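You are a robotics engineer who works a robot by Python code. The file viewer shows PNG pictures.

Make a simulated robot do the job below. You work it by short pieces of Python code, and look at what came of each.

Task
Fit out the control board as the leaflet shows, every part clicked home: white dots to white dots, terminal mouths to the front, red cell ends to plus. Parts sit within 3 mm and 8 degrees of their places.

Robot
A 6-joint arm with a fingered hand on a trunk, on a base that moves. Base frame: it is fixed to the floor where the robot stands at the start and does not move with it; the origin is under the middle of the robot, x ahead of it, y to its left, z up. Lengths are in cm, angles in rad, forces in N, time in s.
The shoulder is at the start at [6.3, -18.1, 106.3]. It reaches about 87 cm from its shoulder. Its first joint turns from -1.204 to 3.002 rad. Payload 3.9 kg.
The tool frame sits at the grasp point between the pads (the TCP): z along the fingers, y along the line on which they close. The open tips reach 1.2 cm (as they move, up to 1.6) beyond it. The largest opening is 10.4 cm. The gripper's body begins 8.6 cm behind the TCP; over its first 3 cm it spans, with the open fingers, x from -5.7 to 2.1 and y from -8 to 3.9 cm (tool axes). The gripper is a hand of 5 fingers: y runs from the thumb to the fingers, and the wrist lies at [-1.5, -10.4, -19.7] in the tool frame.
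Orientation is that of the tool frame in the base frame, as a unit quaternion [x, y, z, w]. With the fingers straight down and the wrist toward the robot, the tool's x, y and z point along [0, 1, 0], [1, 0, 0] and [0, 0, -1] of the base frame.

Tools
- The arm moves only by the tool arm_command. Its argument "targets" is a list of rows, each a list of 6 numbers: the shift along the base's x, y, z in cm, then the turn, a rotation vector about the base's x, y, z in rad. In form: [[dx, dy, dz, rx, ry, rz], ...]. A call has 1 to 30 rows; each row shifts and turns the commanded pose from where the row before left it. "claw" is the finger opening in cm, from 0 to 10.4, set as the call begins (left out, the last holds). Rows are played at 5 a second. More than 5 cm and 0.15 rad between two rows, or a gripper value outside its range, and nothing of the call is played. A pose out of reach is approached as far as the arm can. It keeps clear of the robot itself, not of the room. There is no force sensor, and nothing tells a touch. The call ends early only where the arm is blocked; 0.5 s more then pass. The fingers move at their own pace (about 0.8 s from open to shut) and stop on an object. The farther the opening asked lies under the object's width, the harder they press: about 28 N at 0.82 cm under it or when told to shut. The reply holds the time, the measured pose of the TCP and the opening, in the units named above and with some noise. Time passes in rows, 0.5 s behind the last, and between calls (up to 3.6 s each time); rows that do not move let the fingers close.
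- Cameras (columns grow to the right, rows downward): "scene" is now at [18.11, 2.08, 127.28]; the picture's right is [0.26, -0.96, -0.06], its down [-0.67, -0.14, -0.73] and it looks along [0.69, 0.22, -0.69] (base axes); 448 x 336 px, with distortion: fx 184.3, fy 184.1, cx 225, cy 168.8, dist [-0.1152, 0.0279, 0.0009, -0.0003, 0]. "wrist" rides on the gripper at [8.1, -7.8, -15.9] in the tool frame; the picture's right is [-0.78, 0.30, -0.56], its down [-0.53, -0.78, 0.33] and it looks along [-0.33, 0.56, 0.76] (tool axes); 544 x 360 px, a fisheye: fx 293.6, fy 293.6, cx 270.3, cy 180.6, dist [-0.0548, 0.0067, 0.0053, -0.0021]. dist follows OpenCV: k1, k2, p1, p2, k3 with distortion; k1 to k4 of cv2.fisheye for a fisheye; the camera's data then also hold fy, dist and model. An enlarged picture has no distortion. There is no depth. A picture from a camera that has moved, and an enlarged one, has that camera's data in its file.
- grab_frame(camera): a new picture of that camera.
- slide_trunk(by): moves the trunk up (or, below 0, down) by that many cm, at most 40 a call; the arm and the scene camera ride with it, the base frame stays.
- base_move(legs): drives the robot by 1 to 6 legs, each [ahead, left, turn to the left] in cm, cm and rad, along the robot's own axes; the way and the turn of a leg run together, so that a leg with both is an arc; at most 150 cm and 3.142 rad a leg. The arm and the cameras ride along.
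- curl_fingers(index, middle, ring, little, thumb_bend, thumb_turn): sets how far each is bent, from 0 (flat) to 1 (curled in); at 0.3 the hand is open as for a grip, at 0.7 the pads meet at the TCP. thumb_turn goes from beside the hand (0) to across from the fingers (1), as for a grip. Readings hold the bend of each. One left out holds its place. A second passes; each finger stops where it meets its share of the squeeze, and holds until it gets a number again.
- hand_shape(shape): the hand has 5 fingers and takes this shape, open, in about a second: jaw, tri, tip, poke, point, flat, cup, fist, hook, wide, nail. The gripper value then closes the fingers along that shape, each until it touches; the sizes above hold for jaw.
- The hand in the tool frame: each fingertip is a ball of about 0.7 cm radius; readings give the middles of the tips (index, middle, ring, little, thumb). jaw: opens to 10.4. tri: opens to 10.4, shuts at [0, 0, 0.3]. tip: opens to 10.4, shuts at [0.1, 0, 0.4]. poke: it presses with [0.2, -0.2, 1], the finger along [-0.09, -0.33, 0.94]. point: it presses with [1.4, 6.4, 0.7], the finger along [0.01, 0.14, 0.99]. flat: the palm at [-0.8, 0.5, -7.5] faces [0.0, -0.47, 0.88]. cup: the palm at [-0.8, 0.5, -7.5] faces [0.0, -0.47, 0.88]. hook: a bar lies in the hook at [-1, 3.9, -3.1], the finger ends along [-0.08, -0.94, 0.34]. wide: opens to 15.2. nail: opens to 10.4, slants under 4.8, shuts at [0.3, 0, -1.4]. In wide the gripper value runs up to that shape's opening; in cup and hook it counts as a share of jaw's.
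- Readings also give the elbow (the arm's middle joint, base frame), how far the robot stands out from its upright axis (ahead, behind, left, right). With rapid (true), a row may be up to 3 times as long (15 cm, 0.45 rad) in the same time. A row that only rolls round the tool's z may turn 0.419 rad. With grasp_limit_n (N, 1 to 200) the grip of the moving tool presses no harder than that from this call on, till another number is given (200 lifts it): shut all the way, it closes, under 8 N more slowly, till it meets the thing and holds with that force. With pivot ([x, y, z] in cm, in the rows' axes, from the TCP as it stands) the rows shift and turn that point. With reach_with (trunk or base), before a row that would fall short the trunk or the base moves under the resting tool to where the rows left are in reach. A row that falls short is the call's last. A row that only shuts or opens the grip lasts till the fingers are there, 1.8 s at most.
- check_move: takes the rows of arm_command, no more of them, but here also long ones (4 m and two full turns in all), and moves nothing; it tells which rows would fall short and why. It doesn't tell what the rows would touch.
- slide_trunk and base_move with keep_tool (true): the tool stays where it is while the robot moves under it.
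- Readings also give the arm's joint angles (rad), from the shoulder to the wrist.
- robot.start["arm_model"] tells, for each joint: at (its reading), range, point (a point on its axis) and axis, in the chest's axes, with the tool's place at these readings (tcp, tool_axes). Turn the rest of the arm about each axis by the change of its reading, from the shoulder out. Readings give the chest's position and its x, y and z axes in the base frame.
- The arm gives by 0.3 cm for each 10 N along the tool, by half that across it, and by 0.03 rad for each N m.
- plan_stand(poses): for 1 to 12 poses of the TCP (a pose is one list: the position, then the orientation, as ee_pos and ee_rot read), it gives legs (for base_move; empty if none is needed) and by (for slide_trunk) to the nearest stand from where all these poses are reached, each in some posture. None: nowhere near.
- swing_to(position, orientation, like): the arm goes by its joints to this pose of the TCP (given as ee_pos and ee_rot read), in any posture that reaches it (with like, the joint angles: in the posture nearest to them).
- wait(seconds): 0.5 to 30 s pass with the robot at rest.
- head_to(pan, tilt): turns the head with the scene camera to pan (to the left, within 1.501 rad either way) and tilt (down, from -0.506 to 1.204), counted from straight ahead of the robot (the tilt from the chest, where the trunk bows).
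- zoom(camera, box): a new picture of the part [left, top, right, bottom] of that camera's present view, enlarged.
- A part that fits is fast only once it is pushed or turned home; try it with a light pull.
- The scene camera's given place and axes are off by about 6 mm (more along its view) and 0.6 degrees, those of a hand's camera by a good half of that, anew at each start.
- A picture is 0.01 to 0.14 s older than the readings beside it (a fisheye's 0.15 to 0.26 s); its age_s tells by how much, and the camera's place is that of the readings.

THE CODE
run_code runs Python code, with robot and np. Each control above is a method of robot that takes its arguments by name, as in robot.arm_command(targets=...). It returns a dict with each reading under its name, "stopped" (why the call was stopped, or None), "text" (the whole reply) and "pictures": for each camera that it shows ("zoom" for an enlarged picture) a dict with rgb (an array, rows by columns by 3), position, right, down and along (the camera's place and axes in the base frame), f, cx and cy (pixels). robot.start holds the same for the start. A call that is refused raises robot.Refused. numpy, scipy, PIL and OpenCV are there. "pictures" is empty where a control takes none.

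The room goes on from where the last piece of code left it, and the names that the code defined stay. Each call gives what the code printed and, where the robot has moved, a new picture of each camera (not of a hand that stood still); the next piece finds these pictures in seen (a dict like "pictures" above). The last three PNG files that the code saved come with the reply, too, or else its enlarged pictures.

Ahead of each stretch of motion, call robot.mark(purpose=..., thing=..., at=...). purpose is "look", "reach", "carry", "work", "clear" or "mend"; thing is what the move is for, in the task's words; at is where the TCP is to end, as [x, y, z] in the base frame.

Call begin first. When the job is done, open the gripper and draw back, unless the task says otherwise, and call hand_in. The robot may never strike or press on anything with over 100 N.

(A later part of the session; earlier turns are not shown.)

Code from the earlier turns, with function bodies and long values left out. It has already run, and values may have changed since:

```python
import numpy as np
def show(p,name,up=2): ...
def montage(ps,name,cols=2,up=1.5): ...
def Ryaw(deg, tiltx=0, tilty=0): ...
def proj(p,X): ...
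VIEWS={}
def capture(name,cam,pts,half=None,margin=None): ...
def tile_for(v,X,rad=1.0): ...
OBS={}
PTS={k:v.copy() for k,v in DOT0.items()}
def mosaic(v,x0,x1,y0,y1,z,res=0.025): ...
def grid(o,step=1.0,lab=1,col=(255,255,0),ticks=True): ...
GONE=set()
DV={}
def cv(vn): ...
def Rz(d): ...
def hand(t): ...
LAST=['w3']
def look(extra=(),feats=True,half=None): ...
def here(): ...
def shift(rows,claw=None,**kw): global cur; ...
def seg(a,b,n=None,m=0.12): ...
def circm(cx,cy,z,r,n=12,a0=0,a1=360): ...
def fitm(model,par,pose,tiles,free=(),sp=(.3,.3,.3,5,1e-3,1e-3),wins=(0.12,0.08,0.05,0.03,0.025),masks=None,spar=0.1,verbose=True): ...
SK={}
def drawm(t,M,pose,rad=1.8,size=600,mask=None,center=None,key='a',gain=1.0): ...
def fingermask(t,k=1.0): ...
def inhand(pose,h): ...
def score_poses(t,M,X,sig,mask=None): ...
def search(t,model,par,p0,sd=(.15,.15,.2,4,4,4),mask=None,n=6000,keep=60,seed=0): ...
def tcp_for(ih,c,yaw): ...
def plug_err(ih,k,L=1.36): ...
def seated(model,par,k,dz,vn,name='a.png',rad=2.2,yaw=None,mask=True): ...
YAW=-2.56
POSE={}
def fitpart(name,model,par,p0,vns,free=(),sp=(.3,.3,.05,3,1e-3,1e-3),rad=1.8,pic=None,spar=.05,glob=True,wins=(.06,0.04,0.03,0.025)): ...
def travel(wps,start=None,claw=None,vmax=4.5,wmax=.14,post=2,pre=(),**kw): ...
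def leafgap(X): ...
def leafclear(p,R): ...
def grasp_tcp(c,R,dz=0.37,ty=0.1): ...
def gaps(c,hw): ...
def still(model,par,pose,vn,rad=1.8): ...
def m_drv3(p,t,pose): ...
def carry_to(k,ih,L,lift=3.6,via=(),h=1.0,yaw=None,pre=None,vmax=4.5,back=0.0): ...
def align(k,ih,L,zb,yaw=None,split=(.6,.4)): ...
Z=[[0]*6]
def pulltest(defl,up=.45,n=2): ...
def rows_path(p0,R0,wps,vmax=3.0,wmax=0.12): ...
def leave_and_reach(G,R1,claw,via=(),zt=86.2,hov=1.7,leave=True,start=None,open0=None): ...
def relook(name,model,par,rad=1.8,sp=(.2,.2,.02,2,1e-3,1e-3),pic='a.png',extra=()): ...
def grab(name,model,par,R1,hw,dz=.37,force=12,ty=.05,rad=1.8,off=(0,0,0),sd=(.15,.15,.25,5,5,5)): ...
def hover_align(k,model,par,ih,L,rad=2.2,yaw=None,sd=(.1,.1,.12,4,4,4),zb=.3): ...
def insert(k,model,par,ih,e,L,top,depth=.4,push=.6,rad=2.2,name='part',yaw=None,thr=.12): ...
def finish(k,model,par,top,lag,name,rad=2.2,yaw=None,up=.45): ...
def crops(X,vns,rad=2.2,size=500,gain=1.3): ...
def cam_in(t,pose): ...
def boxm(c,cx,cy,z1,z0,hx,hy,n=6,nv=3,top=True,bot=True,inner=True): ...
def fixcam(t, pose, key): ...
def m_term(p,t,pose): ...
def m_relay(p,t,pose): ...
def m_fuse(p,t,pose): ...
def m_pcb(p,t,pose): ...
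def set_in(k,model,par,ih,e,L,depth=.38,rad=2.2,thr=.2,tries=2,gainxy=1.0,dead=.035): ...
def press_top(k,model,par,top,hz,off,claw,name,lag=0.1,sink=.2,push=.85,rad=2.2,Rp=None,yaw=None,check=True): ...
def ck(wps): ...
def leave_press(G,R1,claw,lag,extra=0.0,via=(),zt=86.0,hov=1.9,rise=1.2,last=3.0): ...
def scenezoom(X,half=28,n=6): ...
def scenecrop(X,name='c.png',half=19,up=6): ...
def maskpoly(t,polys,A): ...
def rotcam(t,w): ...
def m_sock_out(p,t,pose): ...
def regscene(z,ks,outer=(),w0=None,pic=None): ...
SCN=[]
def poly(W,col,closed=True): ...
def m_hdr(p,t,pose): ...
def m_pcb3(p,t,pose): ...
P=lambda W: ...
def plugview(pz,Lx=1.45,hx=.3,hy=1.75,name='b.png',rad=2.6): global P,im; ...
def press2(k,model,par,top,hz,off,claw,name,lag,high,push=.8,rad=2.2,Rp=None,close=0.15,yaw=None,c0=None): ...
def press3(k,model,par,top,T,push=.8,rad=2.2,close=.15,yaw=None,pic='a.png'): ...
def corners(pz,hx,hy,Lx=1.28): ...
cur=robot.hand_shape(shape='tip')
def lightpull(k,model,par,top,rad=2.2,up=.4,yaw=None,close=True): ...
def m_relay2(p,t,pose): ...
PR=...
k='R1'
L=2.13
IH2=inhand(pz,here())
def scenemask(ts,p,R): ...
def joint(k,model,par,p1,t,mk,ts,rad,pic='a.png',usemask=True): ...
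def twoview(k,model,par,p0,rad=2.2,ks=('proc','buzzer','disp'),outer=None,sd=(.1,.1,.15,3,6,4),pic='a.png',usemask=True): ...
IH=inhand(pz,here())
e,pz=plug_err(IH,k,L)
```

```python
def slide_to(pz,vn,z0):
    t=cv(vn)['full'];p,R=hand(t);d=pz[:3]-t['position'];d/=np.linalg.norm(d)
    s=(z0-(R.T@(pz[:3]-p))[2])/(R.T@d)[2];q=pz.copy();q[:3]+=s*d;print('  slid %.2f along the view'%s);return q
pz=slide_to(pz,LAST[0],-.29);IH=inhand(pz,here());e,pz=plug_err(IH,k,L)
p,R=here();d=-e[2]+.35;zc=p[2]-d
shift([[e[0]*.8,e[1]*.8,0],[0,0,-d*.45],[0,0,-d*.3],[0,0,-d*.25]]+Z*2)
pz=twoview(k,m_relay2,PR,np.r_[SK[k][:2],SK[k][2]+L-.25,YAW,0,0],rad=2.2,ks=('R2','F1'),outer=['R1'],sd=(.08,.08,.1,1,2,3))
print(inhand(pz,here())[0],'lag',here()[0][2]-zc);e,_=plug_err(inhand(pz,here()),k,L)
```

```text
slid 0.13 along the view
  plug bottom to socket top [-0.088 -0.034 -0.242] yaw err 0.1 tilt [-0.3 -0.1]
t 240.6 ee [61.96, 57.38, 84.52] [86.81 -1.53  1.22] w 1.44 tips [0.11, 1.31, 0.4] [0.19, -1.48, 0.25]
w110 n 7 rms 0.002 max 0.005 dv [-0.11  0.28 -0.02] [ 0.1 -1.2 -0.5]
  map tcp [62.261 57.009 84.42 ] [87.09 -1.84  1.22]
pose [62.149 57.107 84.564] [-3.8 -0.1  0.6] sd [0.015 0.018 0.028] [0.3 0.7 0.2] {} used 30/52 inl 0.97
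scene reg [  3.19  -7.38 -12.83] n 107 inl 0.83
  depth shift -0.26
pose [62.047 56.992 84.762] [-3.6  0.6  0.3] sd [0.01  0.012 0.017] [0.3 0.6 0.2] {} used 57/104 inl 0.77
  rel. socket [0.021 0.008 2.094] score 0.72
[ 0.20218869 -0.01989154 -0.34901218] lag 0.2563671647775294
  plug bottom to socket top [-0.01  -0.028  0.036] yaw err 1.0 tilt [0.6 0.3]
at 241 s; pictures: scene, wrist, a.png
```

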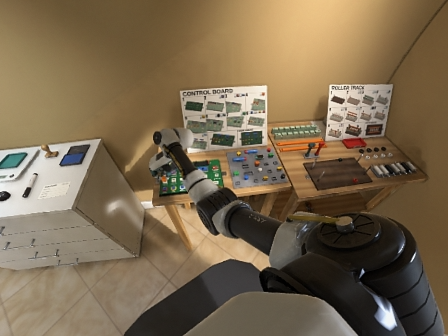

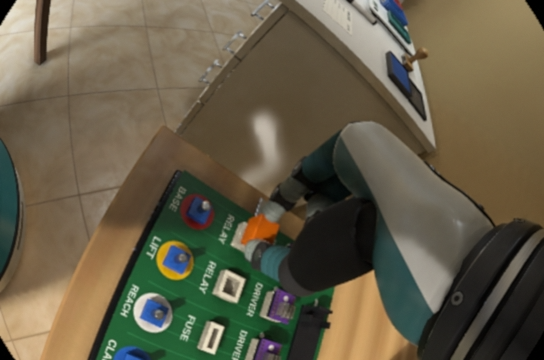

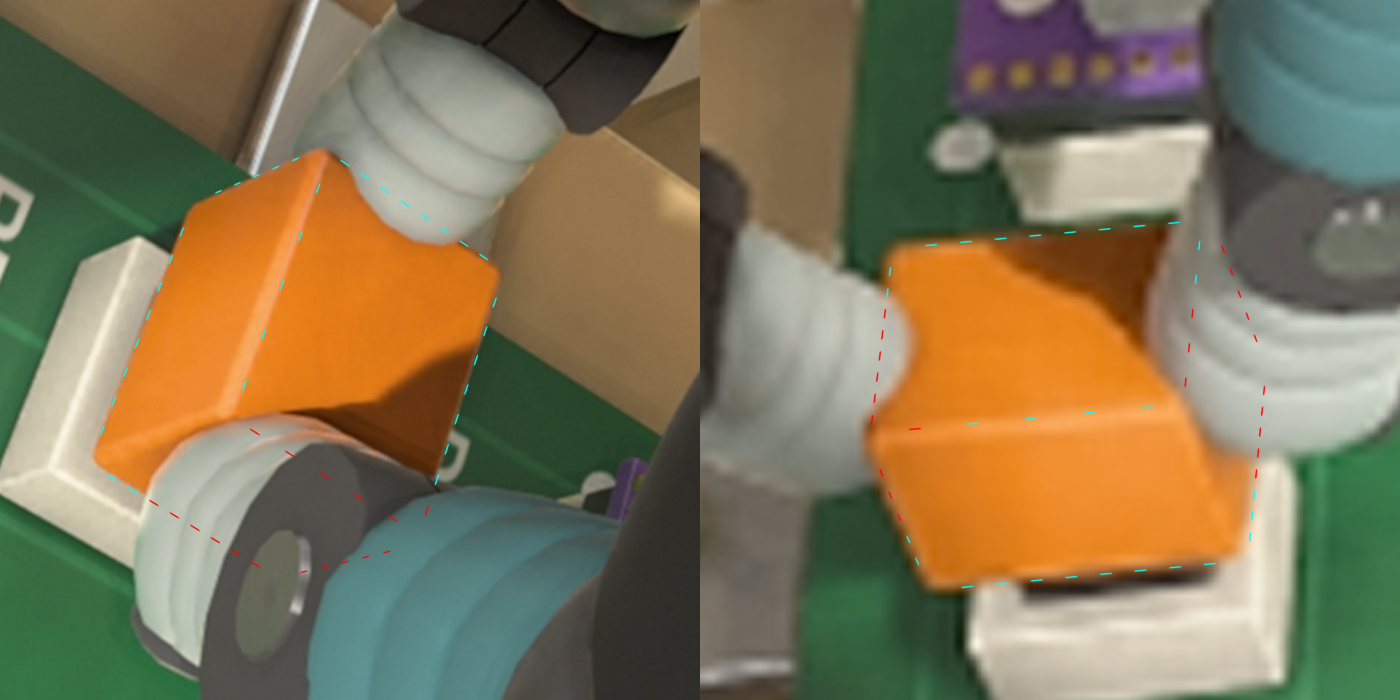

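```python
top=1.53;p,R=here();rem=pz[2]-SK[k][2]-top;d=rem+.8-.256
robot.mark(purpose='work',thing='relay',at=(p-[0,0,rem]).tolist())
shift([[-.02,0,-d/4]]*4+Z*2);zc-=d
pz=twoview(k,m_relay2,PR,np.r_[SK[k][:2],SK[k][2]+top+.1,YAW,0,0],rad=2.2,ks=('R2','F1'),outer=['R1'],sd=(.05,.05,.15,1,2,3))
lag=here()[0][2]-zc;print(inhand(pz,here())[0],'lag',lag)
```

```text
t 241.9 ee [62.09, 57.22, 83.95] [86.81 -1.75  1.21] w 1.43 tips [0.11, 1.31, 0.4] [0.15, -1.51, 0.2]
w111 n 7 rms 0.003 max 0.007 dv [-0.11  0.24 -0.08] [ 0.  -1.8 -1.4]
  map tcp [62.249 57.019 83.849] [87.11 -2.11  1.29]
pose [62.084 57.023 84.185] [-3.   0.2  0.4] sd [0.016 0.018 0.028] [0.4 0.7 0.2] {} used 31/52 inl 0.97
scene reg [  3.06  -7.46 -12.62] n 103 inl 0.83
  depth shift -0.12
pose [62.052 56.986 84.245] [-2.8  0.6  0.4] sd [0.009 0.012 0.015] [0.4 0.6 0.2] {} used 60/104 inl 0.87
  rel. socket [0.026 0.002 1.577] score 0.78
[ 0.18115243 -0.03338302 -0.40419793] lag 0.7933168813068789
at 242 s; pictures: scene, wrist, a.png
```

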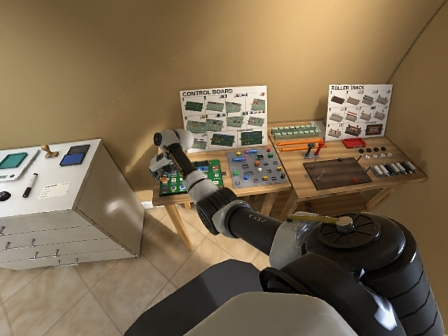

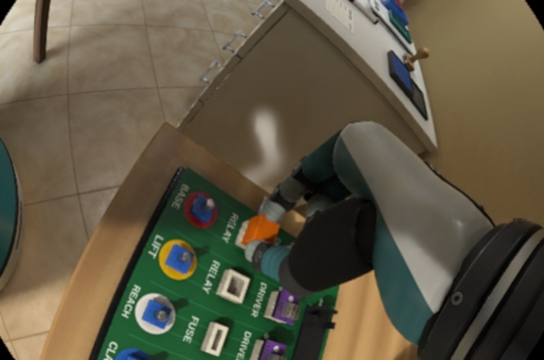

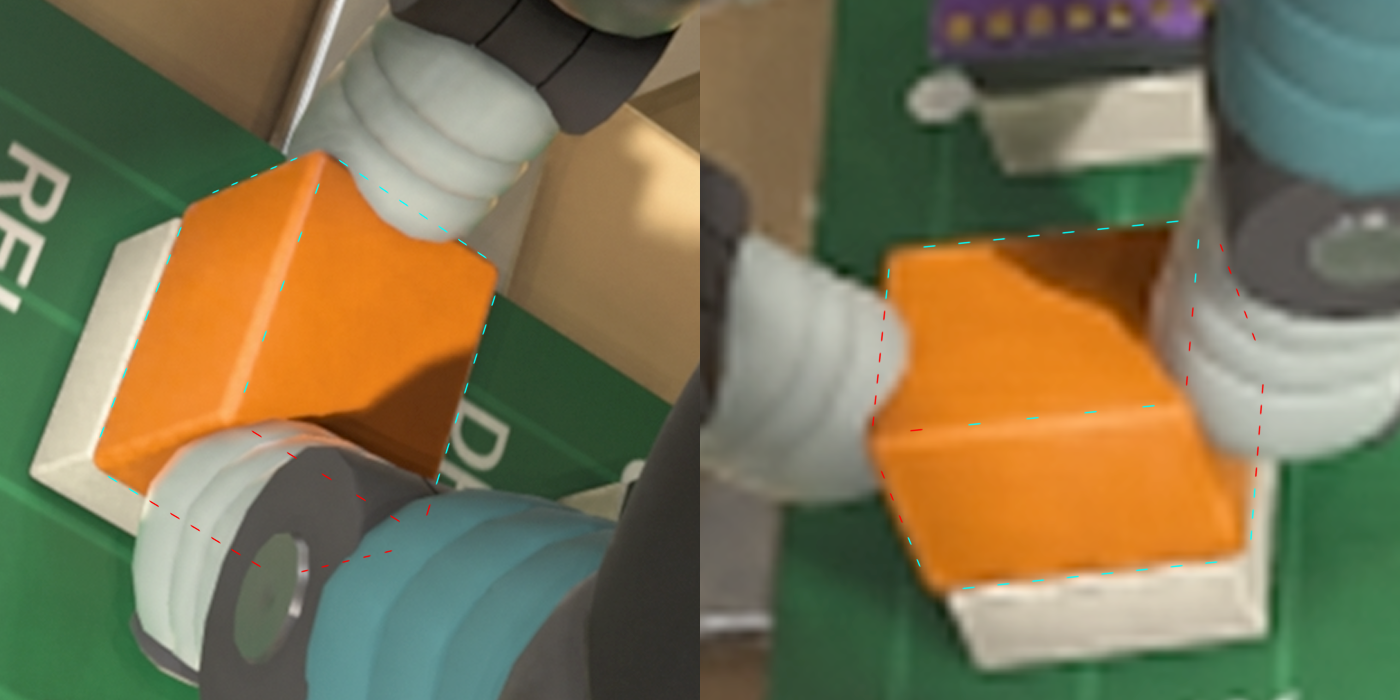

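```python
def pull_in_grip(k,model,par,top,lag,name,rad=2.2,up=.4,extra=.12,yaw=None,n=2):
    p,R=here();robot.mark(purpose='work',thing=name,at=(p+[0,0,up]).tolist())
    if extra: shift([[0,0,-extra],[0,0,0],[0,0,extra+lag*.4]]);lag*=.6
    shift([[0,0,lag*.5],[0,0,lag*.5-.05],[0,0,0],[0,0,up/2],[0,0,up/2+.05]]+Z*2,claw=0,grasp_limit_n=n)
    vn,p2,R=look([SK[k][:3]+[0,0,top]]);print('  hand rose %.2f'%(p2[2]-p[2]));return seated(model,par,k,top,vn,rad=rad,name='c.png',yaw=yaw)
pz=pull_in_grip(k,m_relay2,PR,top,lag,'relay')
```

```text
t 242.8 ee [62.08, 57.22, 83.98] [86.8  -1.52  1.1 ] w 1.43 tips [0.11, 1.31, 0.4] [0.15, -1.51, 0.2]
t 244.6 ee [61.91, 57.37, 84.36] [86.8  -1.17  1.  ] w 1.78 tips [-0.02, 1.49, 0.37] [0.19, -1.69, 0.31]
w112 n 7 rms 0.003 max 0.007 dv [-0.06  0.42  0.01] [-0.4 -1.2 -1.1]
  map tcp [62.136 57.012 84.114] [87.13 -1.68  1.15]
  hand rose 0.27
pose [62.033 56.979 84.261] [-3.1 -0.3  0.1] sd [0.004 0.004 0.009] [0.3 0.4 0.2] {} used 34/52 inl 0.91
  R1 top above socket 1.594  (score 0.87)
at 245 s; pictures: scene, wrist, c.png
```

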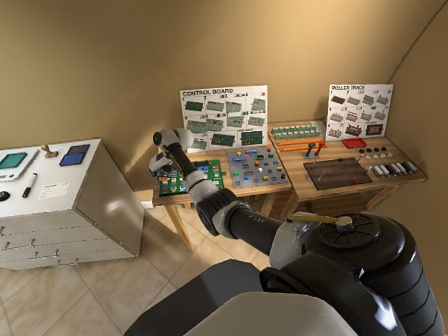

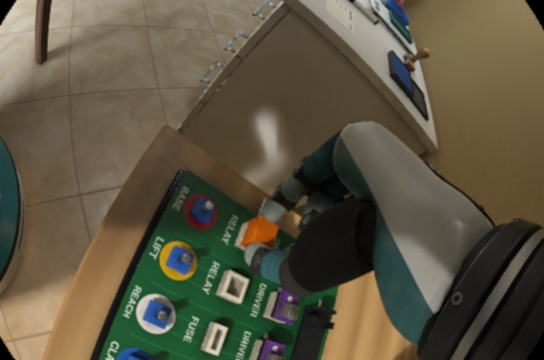

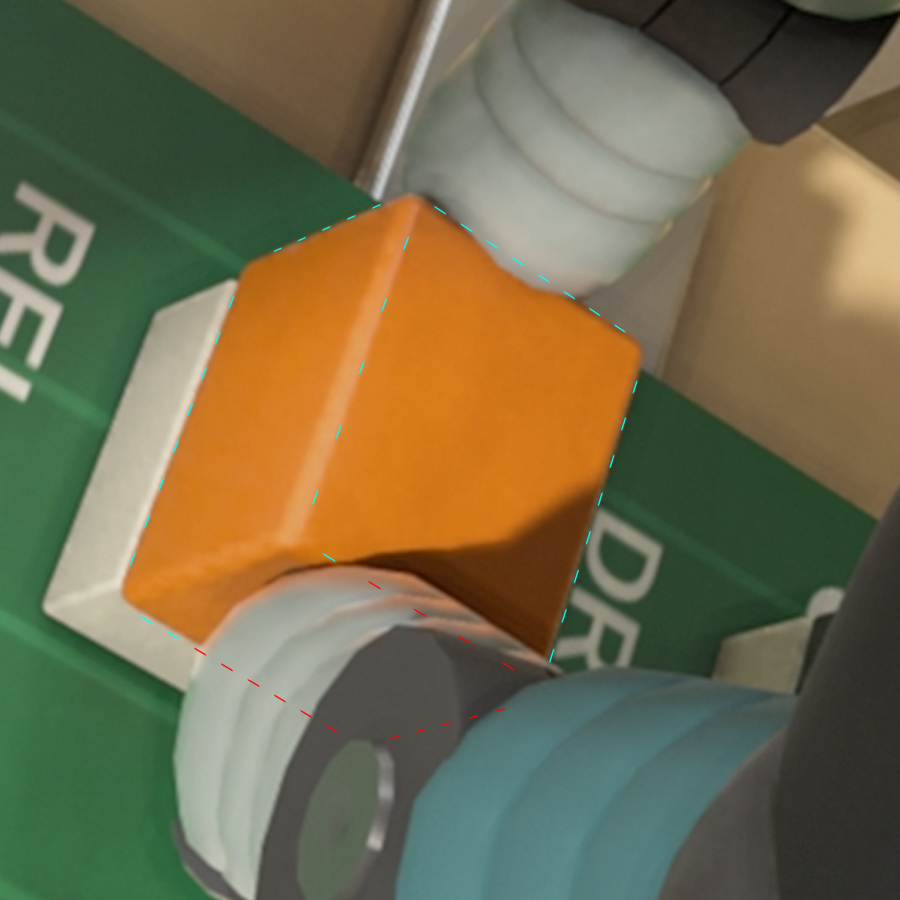

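```python
montage(crops([60.6,14.0,82.0],['w52','w53','w60','w79','w33','w81'],1.7),'b.png',3,1)
def m_knob(p,t,pose):
    c=fixcam(t,pose,'knob');a=np.degrees(np.arctan2(c[1],c[0]));o=circm(0,0,0,p['r'],16,a+100,a+260)
    if np.hypot(c[0],c[1])/c[2]>.12:
        o+=circm(0,0,-p['h'],p['rb'],12,a-70,a+70)
        for s in(-1,1):
            b=np.radians(a+s*88);o+=seg((p['rb']*np.cos(b),p['rb']*np.sin(b),-.15),(p['rb']*np.cos(b),p['rb']*np.sin(b),-p['h']),6)
    return o
PK=dict(r=.88,rb=.9,h=1.6)
p0=np.array([60.6,14.0,82.6,0,0,0]);t=tile_for(cv('w1'),p0[:3],2);p0,sc=search(t,m_knob,PK,p0,(.2,.2,.01,.01,.01,.01),n=3000)
pzk,PK=fitpart('kwhite',m_knob,PK,p0,['w1','w33','w2','w16','w60','w79'],free=('r','rb','h'),sp=(.3,.3,.3,1e-3,1e-3,1e-3),spar=.2,rad=1.8,pic='a.png',glob=False,wins=(.2,.12,.08,.05,.03))
```

```text
kwhite pose [60.908 13.903 82.261] [0. 0. 0.] sd [0.001 0.001 0.009] [0. 0. 0.] {'r': 0.893, 'rb': 0.941, 'h': 1.29} used 196/200 inl 0.79
at 245 s; pictures: b.png, a.png
```

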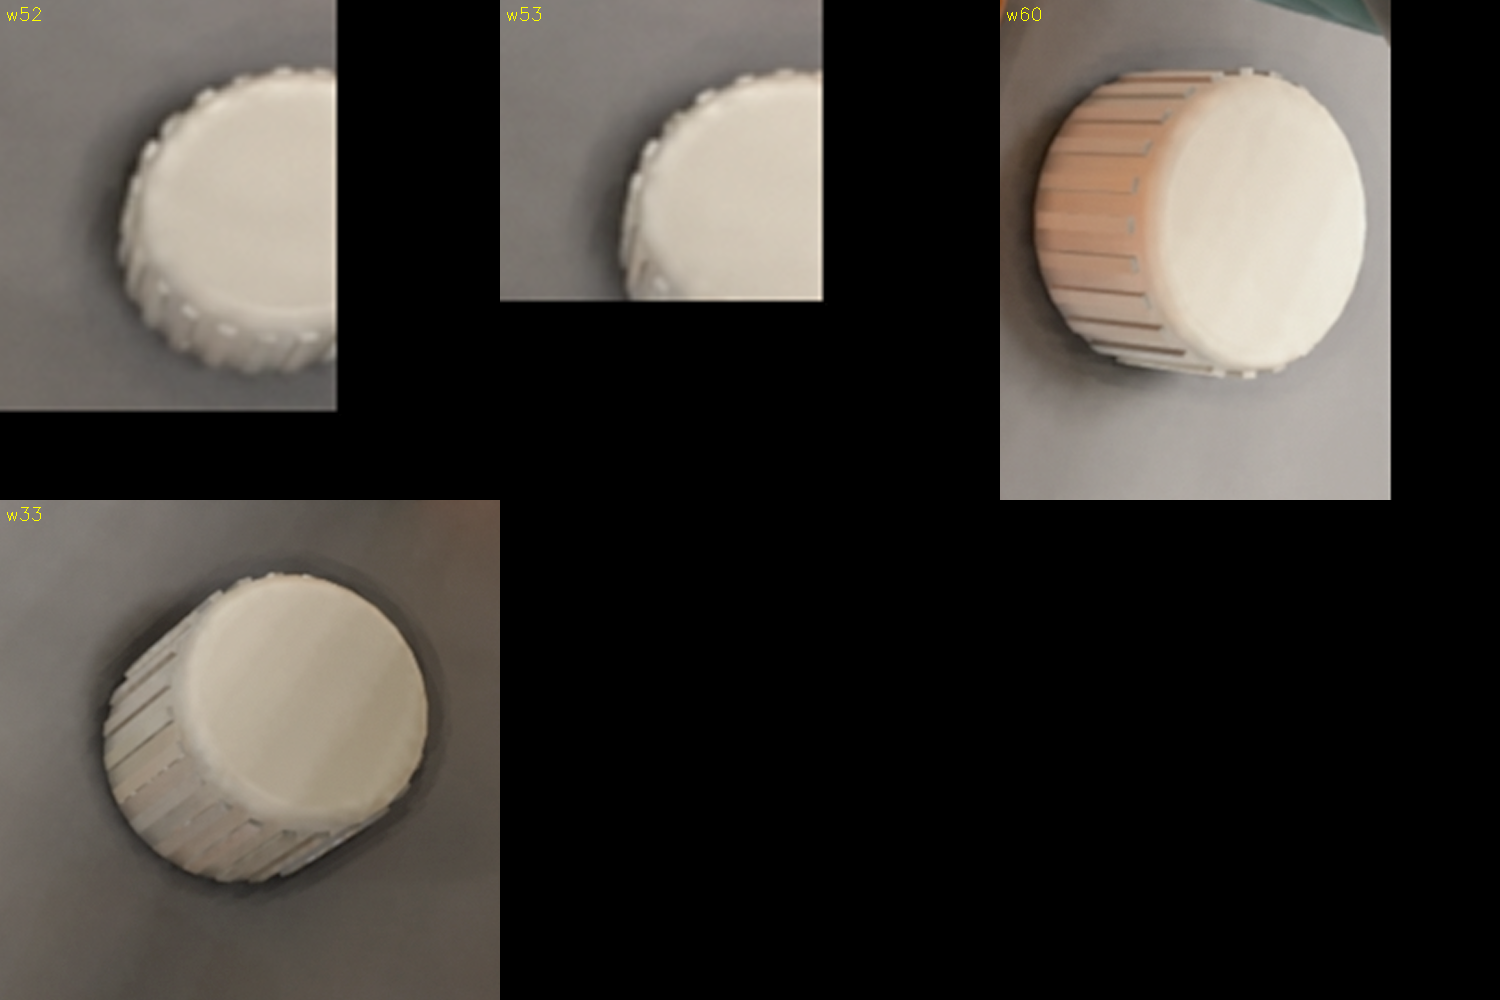

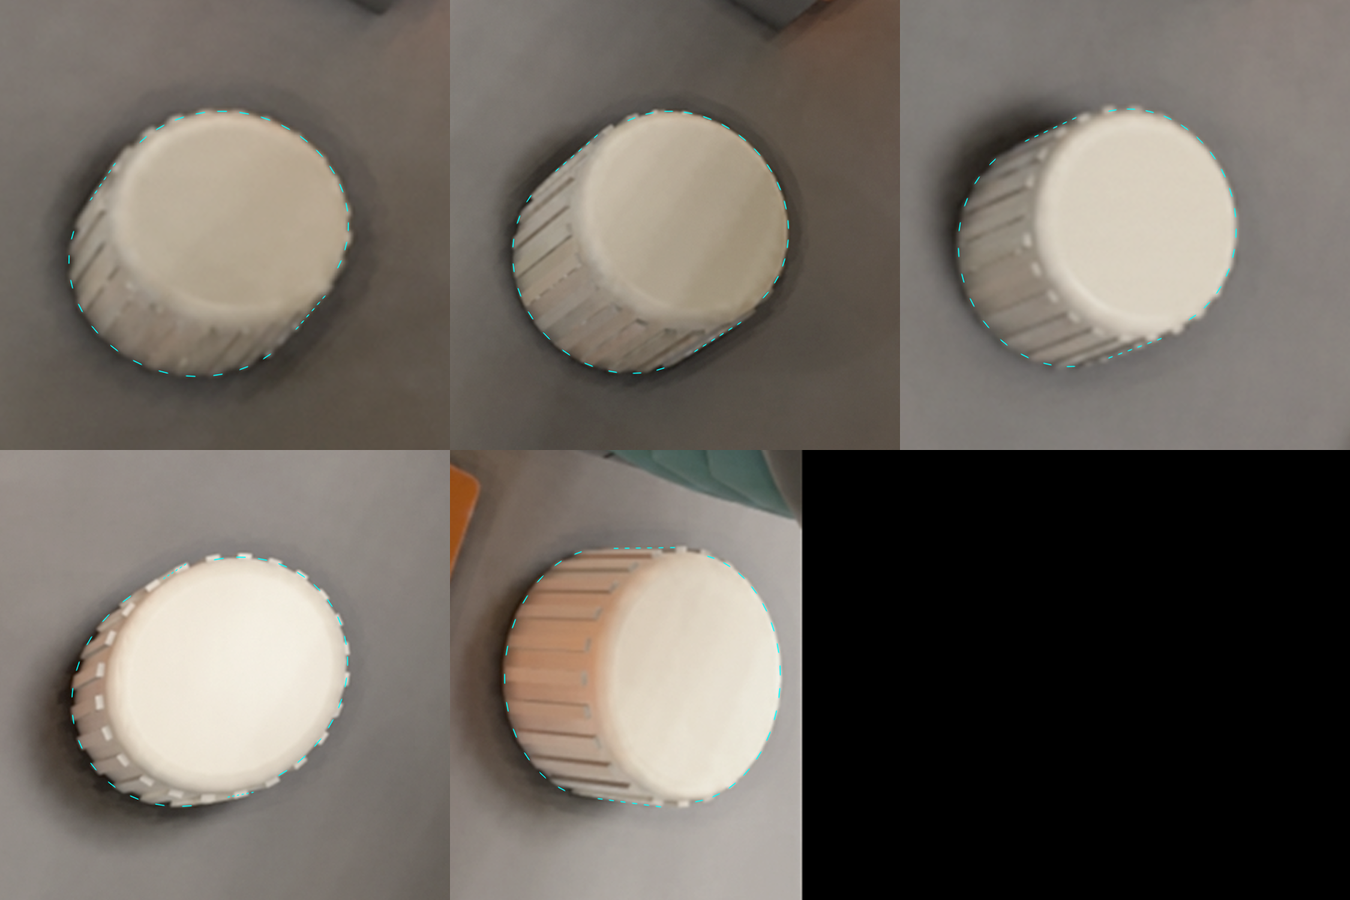

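```python
R1=Ryaw(POSE['relay2'][3]+.3,0,22);G=grasp_tcp(POSE['relay2'],R1,.5,0.05);print(G)
robot.mark(purpose='reach',thing='relay',at=G.tolist())
p,R=here()
travel([(p+[0,0,.7],R),(p+[0,0,2.0],R),(np.array([63.,40,86.2]),Ryaw(55,0,10)),(np.r_[G[:2]+[0,1.5],85.8],Ryaw(5,0,21)),(G+[0,0,2.4],R1),(G+[0,0,1.8],R1)],claw=2.3,wmax=.149,grasp_limit_n=25)
pz=relook('relay2',m_relay2,PR,rad=2.0)
```

```text
[64.46970747 14.27244634 82.7717956 ]
t 247.9 ee [64.47, 14.5, 84.89] [-2.75 -0.71 22.33] w 2.27 tips [-0.05, 1.78, 0.47] [-0.06, -1.84, 0.32]
  q [-0.07  0.96  0.    1.57  0.96 -0.74  0.6 ]
w113 n 3 rms 0.025 max 0.057 dv [-0.84 -0.03  0.93] [  0.2  -3.6 -15.6]
  map tcp [64.876 15.024 83.621] [-1.82 -0.42 21.73]
pose [64.416 14.517 83.198] [-1.5  0.  -0. ] sd [0.012 0.2   0.02 ] [0.6 0.  0. ] {} used 6/52 inl 1.00
  moved [-0.11  0.16  0.    1.45] score 0.16
at 248 s; pictures: scene, wrist, a.png
```

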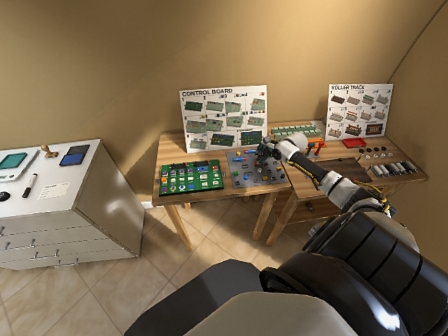

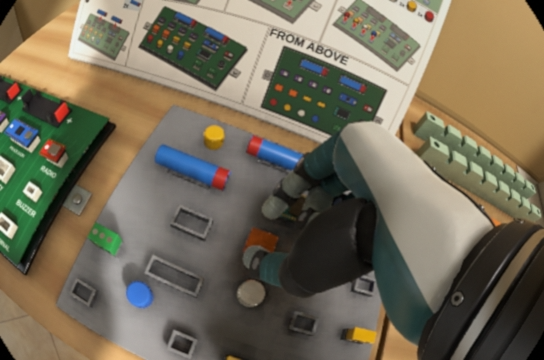

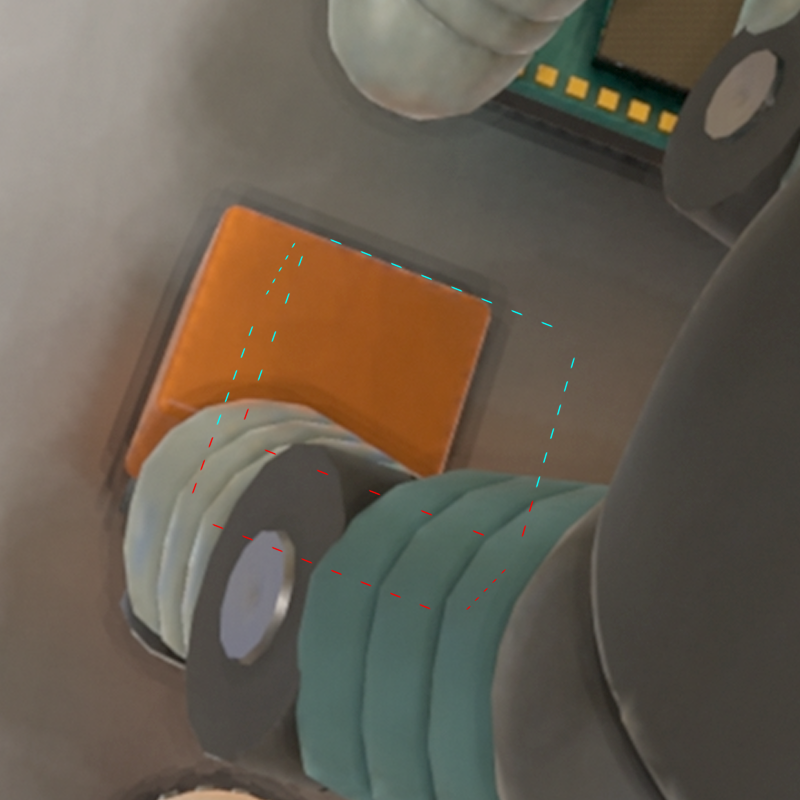

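```python
import inspect
POSE['relay2']=np.array([64.524,14.354,83.198,-3.0,0,0])
print(GONE, LAST, list(DV.keys())[-8:])
for k in ['w52','w60','w79','w103','w107','w110','w111','w112','w113']:
    if k in DV: print(k,np.round(DV[k],4))
print(list(PTS.keys()))
```

```text
save (p, name)
zoomsave (box, name, cam='scene', up=2)
ray (p, u, v)
onz (p, u, v, z)
tri (rs)
show (p, name, up=2)
montage (ps, name, cols=2, up=1.5)
rod (a, t)
fk (q, full=False)
Ryaw (deg, tiltx=0, tilty=0)
ik (p, R, ch, ca, qi, it=60)
yawrange (p, ch, ca)
allik (p, R, ch, ca, n=25)
sweep (p, q, ch, ca, y0=0)
chest (bx, by, h, dz=0)
margin (q)
score (bx, by, h, dz, ret=False)
res (x)
ikpath (p, R, ch, ca, qi, n=6)
rd (r)
relpose (p, R, bx, by, h)
rowto (pose, cur)
reach (p, R, st, cur)
leg_to (cur, bx, by, hdeg)
proj (p, X)
capture (name, cam, pts, half=None, margin=None)
logr (r)
f (vn)
detJ (q)
qual (p, R, st)
tile_for (v, X, rad=1.0)
rect (v, c, half=(1.6, 1.6), res=0.01, t=None)
campose (t, cam, cal=None)
fix (t, cam)
cv (vn)
finddot (v, c, win=1.4, rad=0.2, res=0.01)
detect (vn, win=0.6, verbose=True, thr=(0.88, 0.8))
BA (sig_view=(0.02, 0.0005), verbose=True, use=None)
mosaic (v, x0, x1, y0, y1, z, res=0.025)
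grid (o, step=1.0, lab=1, col=(255, 255, 0), ticks=True)
addms (p, r)
tcp_of (p)
now ()
ypr (R)
rows_path (p0, R0, wps, vmax=3.0, wmax=0.12)
go (wps, claw=None, vmax=3.0, wmax=0.12, pre=None, post=0, quiet=False, start=None, **kw)
at (k, z=None)
tipview (name='a.png', box=(225, 185, 305, 285), up=2)
px2w (j, i, x1=72, y1=61, res=0.025)
gray (im)
mktpl (k, v, c, half)
findtpl (v, k, c, win=0.5)
commit (res)
fixv (t, vn)
Rz (d)
corners (pz, hx, hy, Lx=1.28)
draw (t, polys=(), ticks=(), up=2, crop=None, circles=())
edgepts (v, c, hx, hy, yaw, sides, win, score, n=9, span=0.8)
sc_fall (fn)
sc_any (pr)
fitrect (E, c, hx, hy, yaw, fixsize=False, fixyaw=False)
purple (pr)
hand (t)
pnp (vn, verbose=True)
here ()
shift (rows, claw=None, **kw)
seg (a, b, n=None, m=0.12)
rectm (cx, cy, z, hx, hy, n=6, sides=(0, 1, 2, 3), m=0.12)
circm (cx, cy, z, r, n=12, a0=0, a1=360)
logim (t)
measure (t, W, D, win, mask=None)
place_model (M, pose)
fitm (model, par, pose, tiles, free=(), sp=(0.3, 0.3, 0.3, 5, 0.001, 0.001), wins=(0.12, 0.08, 0.05, 0.03, 0.025), masks=None, spar=0.1, verbose=True)
drawm (t, M, pose, rad=1.8, size=600, mask=None, center=None, key='a', gain=1.0)
local_cam (t, pose)
m_drv (p, t, pose)
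m_sock (p, t, pose)
sockfit (k, xy, hx, hy, vns, free=('hx', 'hy', 'w', 'h'), z=82.7, pic=None, sp=(0.3, 0.3, 0.2, 1, 0.001, 0.001), w=0.29)
w3xy (j, i, z=82.7)
fingermask (t, k=1.0)
mk (uv)
crop (t, X, rad=1.8, size=1000, key='a')
seedpose (pairs, pose0, key='a', sp=(0.4, 0.4, 0.4, 15, 15, 15))
to_now (p, R, st)
chk (wps, st)
Rof (pose)
poseof (c, R)
inhand (pose, h)
carried (ih, h)
track (model, par, vn, ih, sd=(0.15, 0.15, 0.2, 4, 4, 4), name='a.png', rad=1.8, gain=1.3, k=1.0, sp=(0.1, 0.1, 0.12, 3, 3, 3), size=900)
tensor (t, sig)
score_poses (t, M, X, sig, mask=None)
search (t, model, par, p0, sd=(0.15, 0.15, 0.2, 4, 4, 4), mask=None, n=6000, keep=60, seed=0)
turn (bx, by, h)
rough ()
tcp_for (ih, c, yaw)
mv (wps, start, claw=None, vmax=3.5, wmax=0.13, post=2, pre=0, **kw)
ck (wps)
resid (vn)
BA2 (verbose=True, vsel=None)
refit_sock (k, vns, masks=None, dims=None)
plug_err (ih, k, L=1.36)
align_rows (ih, k, L, zb, n=1)
seated (model, par, k, dz, vn, name='a.png', rad=2.2, yaw=None, mask=True)
fitpart (name, model, par, p0, vns, free=(), sp=(0.3, 0.3, 0.05, 3, 0.001, 0.001), rad=1.8, pic=None, spar=0.05, glob=True, wins=(0.06, 0.04, 0.03, 0.025))
travel (wps, start=None, claw=None, vmax=4.5, wmax=0.14, post=2, pre=(), **kw)
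intool (u, v, x)
m_cyl (p, t, pose)
descend (target, R=None, steps=(0.55, 0.3, 0.15), claw=None, post=2, **kw)
LP (x)
res2 (x)
boxes_drv (R, o)
m_side (p, t, pose)
m_full (p, t, pose)
m_hang (p, t, pose)
m_drv2 (p, t, pose)
feats (t, up=2)
leafgap (X)
leafclear (p, R)
grasp_tcp (c, R, dz=0.37, ty=0.1)
gaps (c, hw)
still (model, par, pose, vn, rad=1.8)
m_drv3 (p, t, pose)
carry_to (k, ih, L, lift=3.6, via=(), h=1.0, yaw=None, pre=None, vmax=4.5, back=0.0)
align (k, ih, L, zb, yaw=None, split=(0.6, 0.4))
pulltest (defl, up=0.45, n=2)
leave_and_reach (G, R1, claw, via=(), zt=86.2, hov=1.7, leave=True, start=None, open0=None)
relook (name, model, par, rad=1.8, sp=(0.2, 0.2, 0.02, 2, 0.001, 0.001), pic='a.png', extra=())
grab (name, model, par, R1, hw, dz=0.37, force=12, ty=0.05, rad=1.8, off=(0, 0, 0), sd=(0.15, 0.15, 0.25, 5, 5, 5))
hover_align (k, model, par, ih, L, rad=2.2, yaw=None, sd=(0.1, 0.1, 0.12, 4, 4, 4), zb=0.3)
insert (k, model, par, ih, e, L, top, depth=0.4, push=0.6, rad=2.2, name='part', yaw=None, thr=0.12)
finish (k, model, par, top, lag, name, rad=2.2, yaw=None, up=0.45)
crops (X, vns, rad=2.2, size=500, gain=1.3)
cam_in (t, pose)
boxm (c, cx, cy, z1, z0, hx, hy, n=6, nv=3, top=True, bot=True, inner=True)
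fixcam (t, pose, key)
m_term (p, t, pose)
m_relay (p, t, pose)
m_fuse (p, t, pose)
md (p, t, pose)
m_pcb (p, t, pose)
set_in (k, model, par, ih, e, L, depth=0.38, rad=2.2, thr=0.2, tries=2, gainxy=1.0, dead=0.035)
press_top (k, model, par, top, hz, off, claw, name, lag=0.1, sink=0.2, push=0.85, rad=2.2, Rp=None, yaw=None, check=True)
leave_press (G, R1, claw, lag, extra=0.0, via=(), zt=86.0, hov=1.9, rise=1.2, last=3.0)
scenezoom (X, half=28, n=6)
scenecrop (X, name='c.png', half=19, up=6)
maskpoly (t, polys, A)
mk0 (uv)
rotcam (t, w)
m_sock_out (p, t, pose)
regscene (z, ks, outer=(), w0=None, pic=None)
mks (uv)
twoview (k, model, par, p0, rad=2.2, ks=('proc', 'buzzer', 'disp'), outer=None, sd=(0.1, 0.1, 0.15, 3, 6, 4), pic='a.png', usemask=True)
P (W)
poly (W, col, closed=True)
m_hdr (p, t, pose)
m_pcb3 (p, t, pose)
plugview (pz, Lx=1.45, hx=0.3, hy=1.75, name='b.png', rad=2.6)
press2 (k, model, par, top, hz, off, claw, name, lag, high, push=0.8, rad=2.2, Rp=None, close=0.15, yaw=None, c0=None)
press3 (k, model, par, top, T, push=0.8, rad=2.2, close=0.15, yaw=None, pic='a.png')
lightpull (k, model, par, top, rad=2.2, up=0.4, yaw=None, close=True)
m_relay2 (p, t, pose)
scenemask (ts, p, R)
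joint (k, model, par, p1, t, mk, ts, rad, pic='a.png', usemask=True)
slide_to (pz, vn, z0)
pull_in_grip (k, model, par, top, lag, name, rad=2.2, up=0.4, extra=0.12, yaw=None, n=2)
m_knob (p, t, pose)
{'drvB', 'radio', 'relay1', 'drvC', 'drvD', 'drvA', 'proc'} ['w113'] ['w106', 'w107', 'w108', 'w109', 'w110', 'w111', 'w112', 'w113']
w52 [ 0.0646  0.0719  0.0001 -0.0004 -0.0001 -0.0001]
w60 [-0.1671 -0.0044 -0.0681  0.0013 -0.0016  0.0002]
w79 [ 0.133   0.2781 -0.0683  0.0008 -0.001   0.0005]
w103 [ 0.104   0.0303  0.1268  0.0004 -0.0017 -0.    ]
w107 [-1.075e-01  1.886e-01 -1.024e-01  1.000e-04 -5.000e-04 -1.200e-03]
w110 [-1.085e-01  2.754e-01 -2.320e-02  1.000e-04 -1.200e-03 -5.000e-04]
w111 [-0.1104  0.2377 -0.0828  0.     -0.0018 -0.0014]
w112 [-5.670e-02  4.185e-01  8.200e-03 -4.000e-04 -1.200e-03 -1.100e-03]
w113 [-8.357e-01 -2.640e-02  9.320e-01  2.000e-04 -3.600e-03 -1.560e-02]
['drvA', 'drvB', 'drvC', 'drvD', 'proc', 'radio', 'disp', 'buzzer', 'bdisp', 'bproc', 'bradio', 'bS1', 'bS2', 'bS3', 'bS4', 'tD1', 'tD2', 'tD3', 'tD4', 'tPr', 'tRa', 'tR1', 'tR2', 'tF1', 'tF2', 'tDi', 'tBu', 'tLi', 'tRe', 'tCl', 'tT1', 'tT2', 'tP1', 'tP2', 'sc1', 'sc2']
at 248 s; pictures: none, as the robot has not moved
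```

```python
for (v,k),o in OBS.items():
    if v=='w113': print(k,o['sc'],(o['X']-PTS[k]).round(2),PTS[k].round(2))
print({k:np.round(v,1).tolist() for k,v in PTS.items()})
show(VIEWS['w113']['full'],'a.png',2)
print(cur['ee_pos'],cur['fingertips'])
for k in DV:
    if k[0]=='w' and int(k[1:].rstrip('abc') or 0)>=50: print(k,np.round(DV[k][:3],2),np.round(DV[k][3:]*1e3,1),sum(1 for (v,_) in OBS if v==k),np.round(VIEWS[k]['ee'][0],1))
```

```text
bproc 0.9663273096084595 [-0.01 -0.    0.  ] [65.36 42.42 81.93]
bradio 0.966607391834259 [0.06 0.04 0.  ] [65.07 35.63 81.92]
sc1 0.8630763292312622 [-0.01  0.    0.  ] [60.44 25.31 83.06]
{'drvA': [56.1, 26.4, 82.3], 'drvB': [55.2, 8.4, 82.4], 'drvC': [59.8, 10.1, 82.4], 'drvD': [64.1, 5.5, 82.4], 'proc': [63.2, 21.0, 82.3], 'radio': [64.3, 8.9, 82.4], 'disp': [68.7, 13.3, 82.3], 'buzzer': [55.1, 4.9, 82.9], 'bdisp': [61.4, 42.3, 81.9], 'bproc': [65.4, 42.4, 81.9], 'bradio': [65.1, 35.6, 81.9], 'bS1': [66.1, 58.3, 81.9], 'bS2': [65.9, 54.5, 81.9], 'bS3': [65.7, 50.7, 81.9], 'bS4': [65.6, 46.9, 81.9], 'tD1': [64.5, 56.9, 81.9], 'tD2': [64.3, 53.1, 81.9], 'tD3': [64.1, 49.3, 81.9], 'tD4': [64.0, 45.5, 81.9], 'tPr': [63.7, 39.8, 81.9], 'tRa': [63.5, 34.2, 81.9], 'tR1': [60.5, 57.1, 81.9], 'tR2': [60.3, 53.3, 81.9], 'tF1': [60.2, 49.5, 81.9], 'tF2': [60.0, 45.7, 81.9], 'tDi': [59.7, 40.0, 81.9], 'tBu': [59.5, 34.3, 81.9], 'tLi': [56.2, 53.5, 81.9], 'tRe': [56.0, 49.7, 81.9], 'tCl': [55.9, 45.9, 81.9], 'tT1': [55.7, 39.9, 81.9], 'tT2': [55.5, 35.3, 81.9], 'tP1': [69.7, 46.3, 81.9], 'tP2': [69.2, 35.9, 81.9], 'sc1': [60.4, 25.3, 83.1], 'sc2': [68.5, 5.8, 83.1]}
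[64.47, 14.5, 84.89] [[-0.05, 1.78, 0.47], [-0.93, -0.44, -4.63], [-2.5, -0.66, -5.62], [-3.63, -0.84, -6.19], [-0.06, -1.84, 0.32]]
w50 [0.02 0.02 0.11] [-1.6 -3.  -1.5] 15 [65.7 53.4 82.9]
w51 [0.09 0.07 0.06] [-0.7 -2.8 -1.8] 15 [65.8 53.2 83.4]
w52 [0.06 0.07 0.  ] [-0.4 -0.1 -0.1] 5 [63.8  5.2 84.3]
w53 [0.12 0.06 0.02] [-1.6  0.2 -0.4] 5 [64.1  5.1 82.1]
w54 [0.13 0.07 0.01] [-0.9  0.2 -0.4] 4 [64.1  5.1 82.1]
w55 [0.11 0.1  0.17] [-1.1 -0.5 -1.8] 17 [65.6 49.5 84.5]
w56 [ 0.03  0.11 -0.01] [-0.2 -0.6 -0.5] 16 [65.5 49.5 83.8]
w57 [ 0.03  0.1  -0.02] [-0.7 -1.2  1. ] 17 [65.4 49.4 83.2]
w58 [-0.08  0.24  0.05] [ 0.7 -2.1 -3. ] 17 [65.6 49.4 85.6]
w59 [0.03 0.07 0.02] [-0.6 -1.5  0.2] 19 [65.6 49.4 84.7]
w60 [-0.17 -0.   -0.07] [ 1.3 -1.6  0.2] 3 [64.   9.8 84.5]
w61 [-0.01 -0.05 -0.11] [ 0.  -0.1  1.4] 2 [64.3  9.7 82.2]
w62 [-0.04 -0.08 -0.01] [ 0.2 -0.1  0. ] 1 [64.2  9.7 82.2]
w63 [ 0.04  0.21 -0.24] [-3.9 -0.9 -0.8] 20 [65.1 34.3 84.8]
w64 [-0.01  0.29 -0.06] [-1.8 -4.3  0.6] 18 [65.  34.4 84. ]
w65 [ 0.16  0.22 -0.16] [-0.8 -3.9 -1.1] 18 [65.2 34.5 83.5]
w66 [0.01 0.21 0.06] [-1.4 -2.  -1.5] 17 [65.  34.3 83.3]
w67 [ 0.1   0.19 -0.03] [-1.4 -2.  -0.4] 17 [65.  34.4 83.2]
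w68 [-0.02  0.17  0.02] [-1.4 -0.8  1.1] 17 [64.6 34.1 84.8]
w69 [ 0.03  0.22 -0.09] [-0.9 -2.5 -0.2] 16 [64.7 34.2 84.5]
w70 [-0.01  0.15 -0.08] [-1.2 -3.3 -1.7] 17 [64.7 33.6 85.3]
w71 [-0.06  0.04  0.15] [ 0.4 -3.7 -1.3] 19 [64.8 34.1 85.2]
w72 [-0.06  0.01  0.06] [ 0.2 -2.1 -1.6] 19 [65.  34.9 84.4]
w73 [0.01 0.07 0.09] [ 0.8  1.6 -0.1] 20 [64.9 35.  84.4]
w74 [-0.04  0.13  0.03] [ 0.4 -2.3  0.6] 19 [64.9 34.3 85. ]
w75 [0.05 0.1  0.03] [ 1.3 -0.4 -1.1] 19 [65.  34.3 84.4]
w76 [ 0.06  0.02 -0.01] [-0.3 -1.6 -0.3] 19 [65.1 34.4 84.3]
w77 [ 0.02  0.12 -0.03] [ 0.8 -0.4  0.8] 19 [64.9 34.4 84.5]
w78 [0.17 0.03 0.  ] [ 0.4 -0.  -0.6] 17 [65.  34.4 83.7]
w79 [ 0.13  0.28 -0.07] [ 0.8 -1.   0.5] 21 [62.7 19.5 84.6]
w80 [ 0.02  0.28 -0.15] [-1.  -2.1 -1.1] 21 [62.8 19.4 82.1]
w81 [ 0.04  0.27 -0.16] [-1.4 -1.8 -1.5] 20 [62.8 19.4 82.1]
w82 [-0.06  0.24 -0.12] [-2.7 -3.3  0.4] 19 [65.  40.  84.7]
w83 [ 0.07  0.23 -0.22] [-0.7 -1.3 -2.2] 19 [65.1 39.8 83.6]
w84 [ 0.    0.12 -0.07] [-0.2 -3.3 -1. ] 19 [65.3 40.  83.6]
w85 [-0.    0.11 -0.07] [-0.4 -3.  -1. ] 19 [65.3 40.  83.6]
w86 [ 0.11  0.34 -0.12] [-1.4 -2.5 -1.5] 19 [65.2 39.8 83.4]
w87 [-0.01  0.26 -0.04] [-1.8 -1.2  0.3] 19 [65.3 39.9 83.9]
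w88 [ 0.01  0.2  -0.15] [-0.9 -1.3 -1.9] 19 [65.1 39.9 83.5]
w89 [-0.07  0.24 -0.06] [-2.3 -4.3 -0.2] 19 [65.  40.  83.4]
w90 [ 0.08  0.29 -0.16] [-2.2 -1.2  0.7] 19 [65.1 40.  83.2]
w91 [-0.03  0.11 -0.11] [-1.5 -1.7 -1.8] 19 [64.9 39.8 85.4]
w92 [-0.04  0.25 -0.11] [-1.5 -1.4 -0.1] 19 [65.1 40.6 84.7]
w93 [-0.07  0.21  0.1 ] [-2.8 -0.7 -1.6] 20 [65.2 40.7 85.6]
w94 [-0.02  0.3  -0.07] [-1.4 -2.4  0.8] 19 [65.1 40.6 84.8]
w95 [ 0.01  0.19 -0.04] [-1.4 -2.7 -1.3] 17 [65.1 40.4 85.6]
w96 [ 0.03  0.38 -0.11] [-1.3 -1.2 -2. ] 19 [65.  40.2 84.6]
w97 [ 0.03  0.38 -0.11] [-1.3 -1.2 -2. ] 19 [65.  40.2 84.6]
w98 [ 0.03  0.2  -0.01] [-3.6 -1.5 -2. ] 19 [65.1 39.9 85.7]
w99 [0.01 0.24 0.01] [-0.4 -2.2 -0.9] 19 [65.1 40.2 84.9]
w100 [-0.02  0.29 -0.04] [-2.1 -2.2  0.1] 19 [65.2 40.4 84.7]
w101 [-0.01  0.25 -0.1 ] [-3.4 -2.3 -1.3] 19 [65.1 40.3 84.2]
w102 [ 0.02  0.23 -0.01] [-2.7 -1.4 -1.7] 19 [65.3 40.2 84.2]
w103 [0.1  0.03 0.13] [ 0.4 -1.7 -0. ] 15 [65.2 40.2 83.7]
w104 [-0.01  0.37 -0.09] [1.5 1.9 2.3] 18 [55.1 17.5 84.7]
w105 [-0.03  0.28 -0.08] [-2.3 -1.9 -2.2] 17 [55.4 17.7 83. ]
w106 [-0.02  0.28 -0.08] [-2.5 -2.1 -2.4] 17 [55.4 17.7 83. ]
w107 [-0.11  0.19 -0.1 ] [ 0.1 -0.5 -1.2] 9 [62.  57.1 85.3]
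w108 [-0.08  0.27 -0.08] [-0.3 -1.2 -0.3] 7 [62.  57.5 84.9]
w109 [-0.08  0.27 -0.08] [-0.3 -1.2 -0.3] 7 [62.  57.5 84.9]
w110 [-0.11  0.28 -0.02] [ 0.1 -1.2 -0.5] 7 [62.  57.4 84.5]
w111 [-0.11  0.24 -0.08] [ 0.  -1.8 -1.4] 7 [62.1 57.2 84. ]
w112 [-0.06  0.42  0.01] [-0.4 -1.2 -1.1] 7 [61.9 57.4 84.4]
w113 [-0.84 -0.03  0.93] [  0.2  -3.6 -15.6] 3 [64.5 14.5 84.9]
at 248 s; pictures: a.png
```

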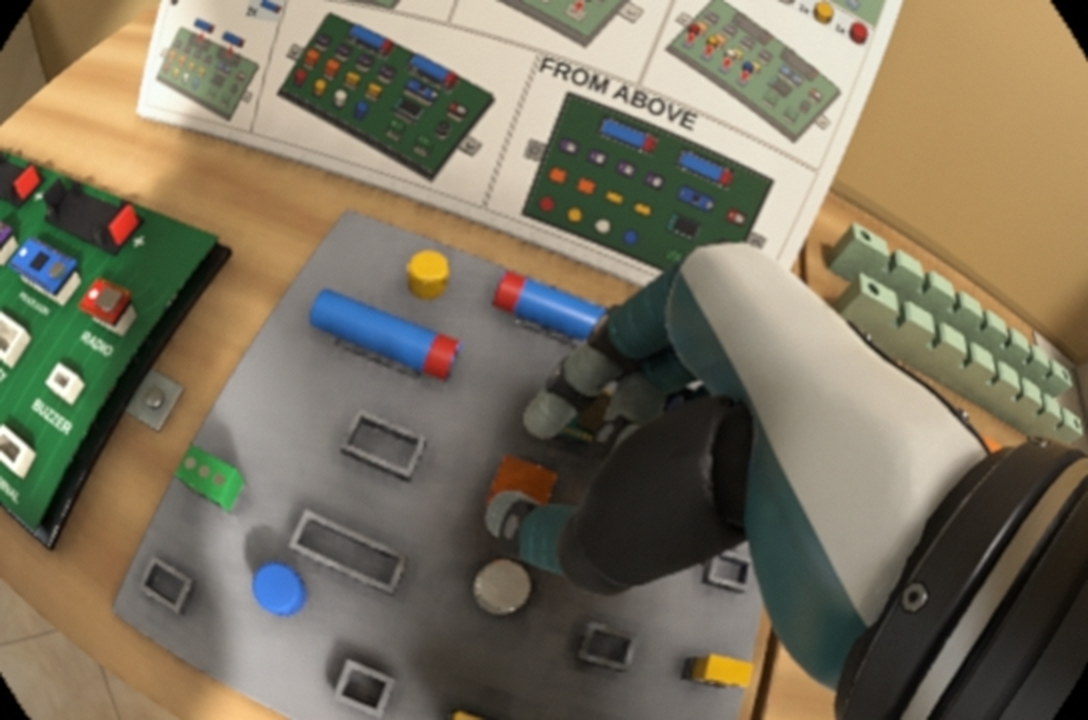

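```python
DV0=np.array([0,.22,-.05,-1.3e-3,-2e-3,-.8e-3]);DV['w113']=DV0.copy()
pts=[(x,y,81.6) for x in (55,59.5,64,68.5,72.5) for y in (5,10,15,20,25)]
capture('w113','wrist',pts,half=60,margin=2.0)
ims=[grid(mosaic(cv(v),52,76,1,29,81.65,.04)) for v in ('w113','w79','w104','w1')]
montage(ims,'a.png',2,1)
```

```text
at 248 s; pictures: a.png
```

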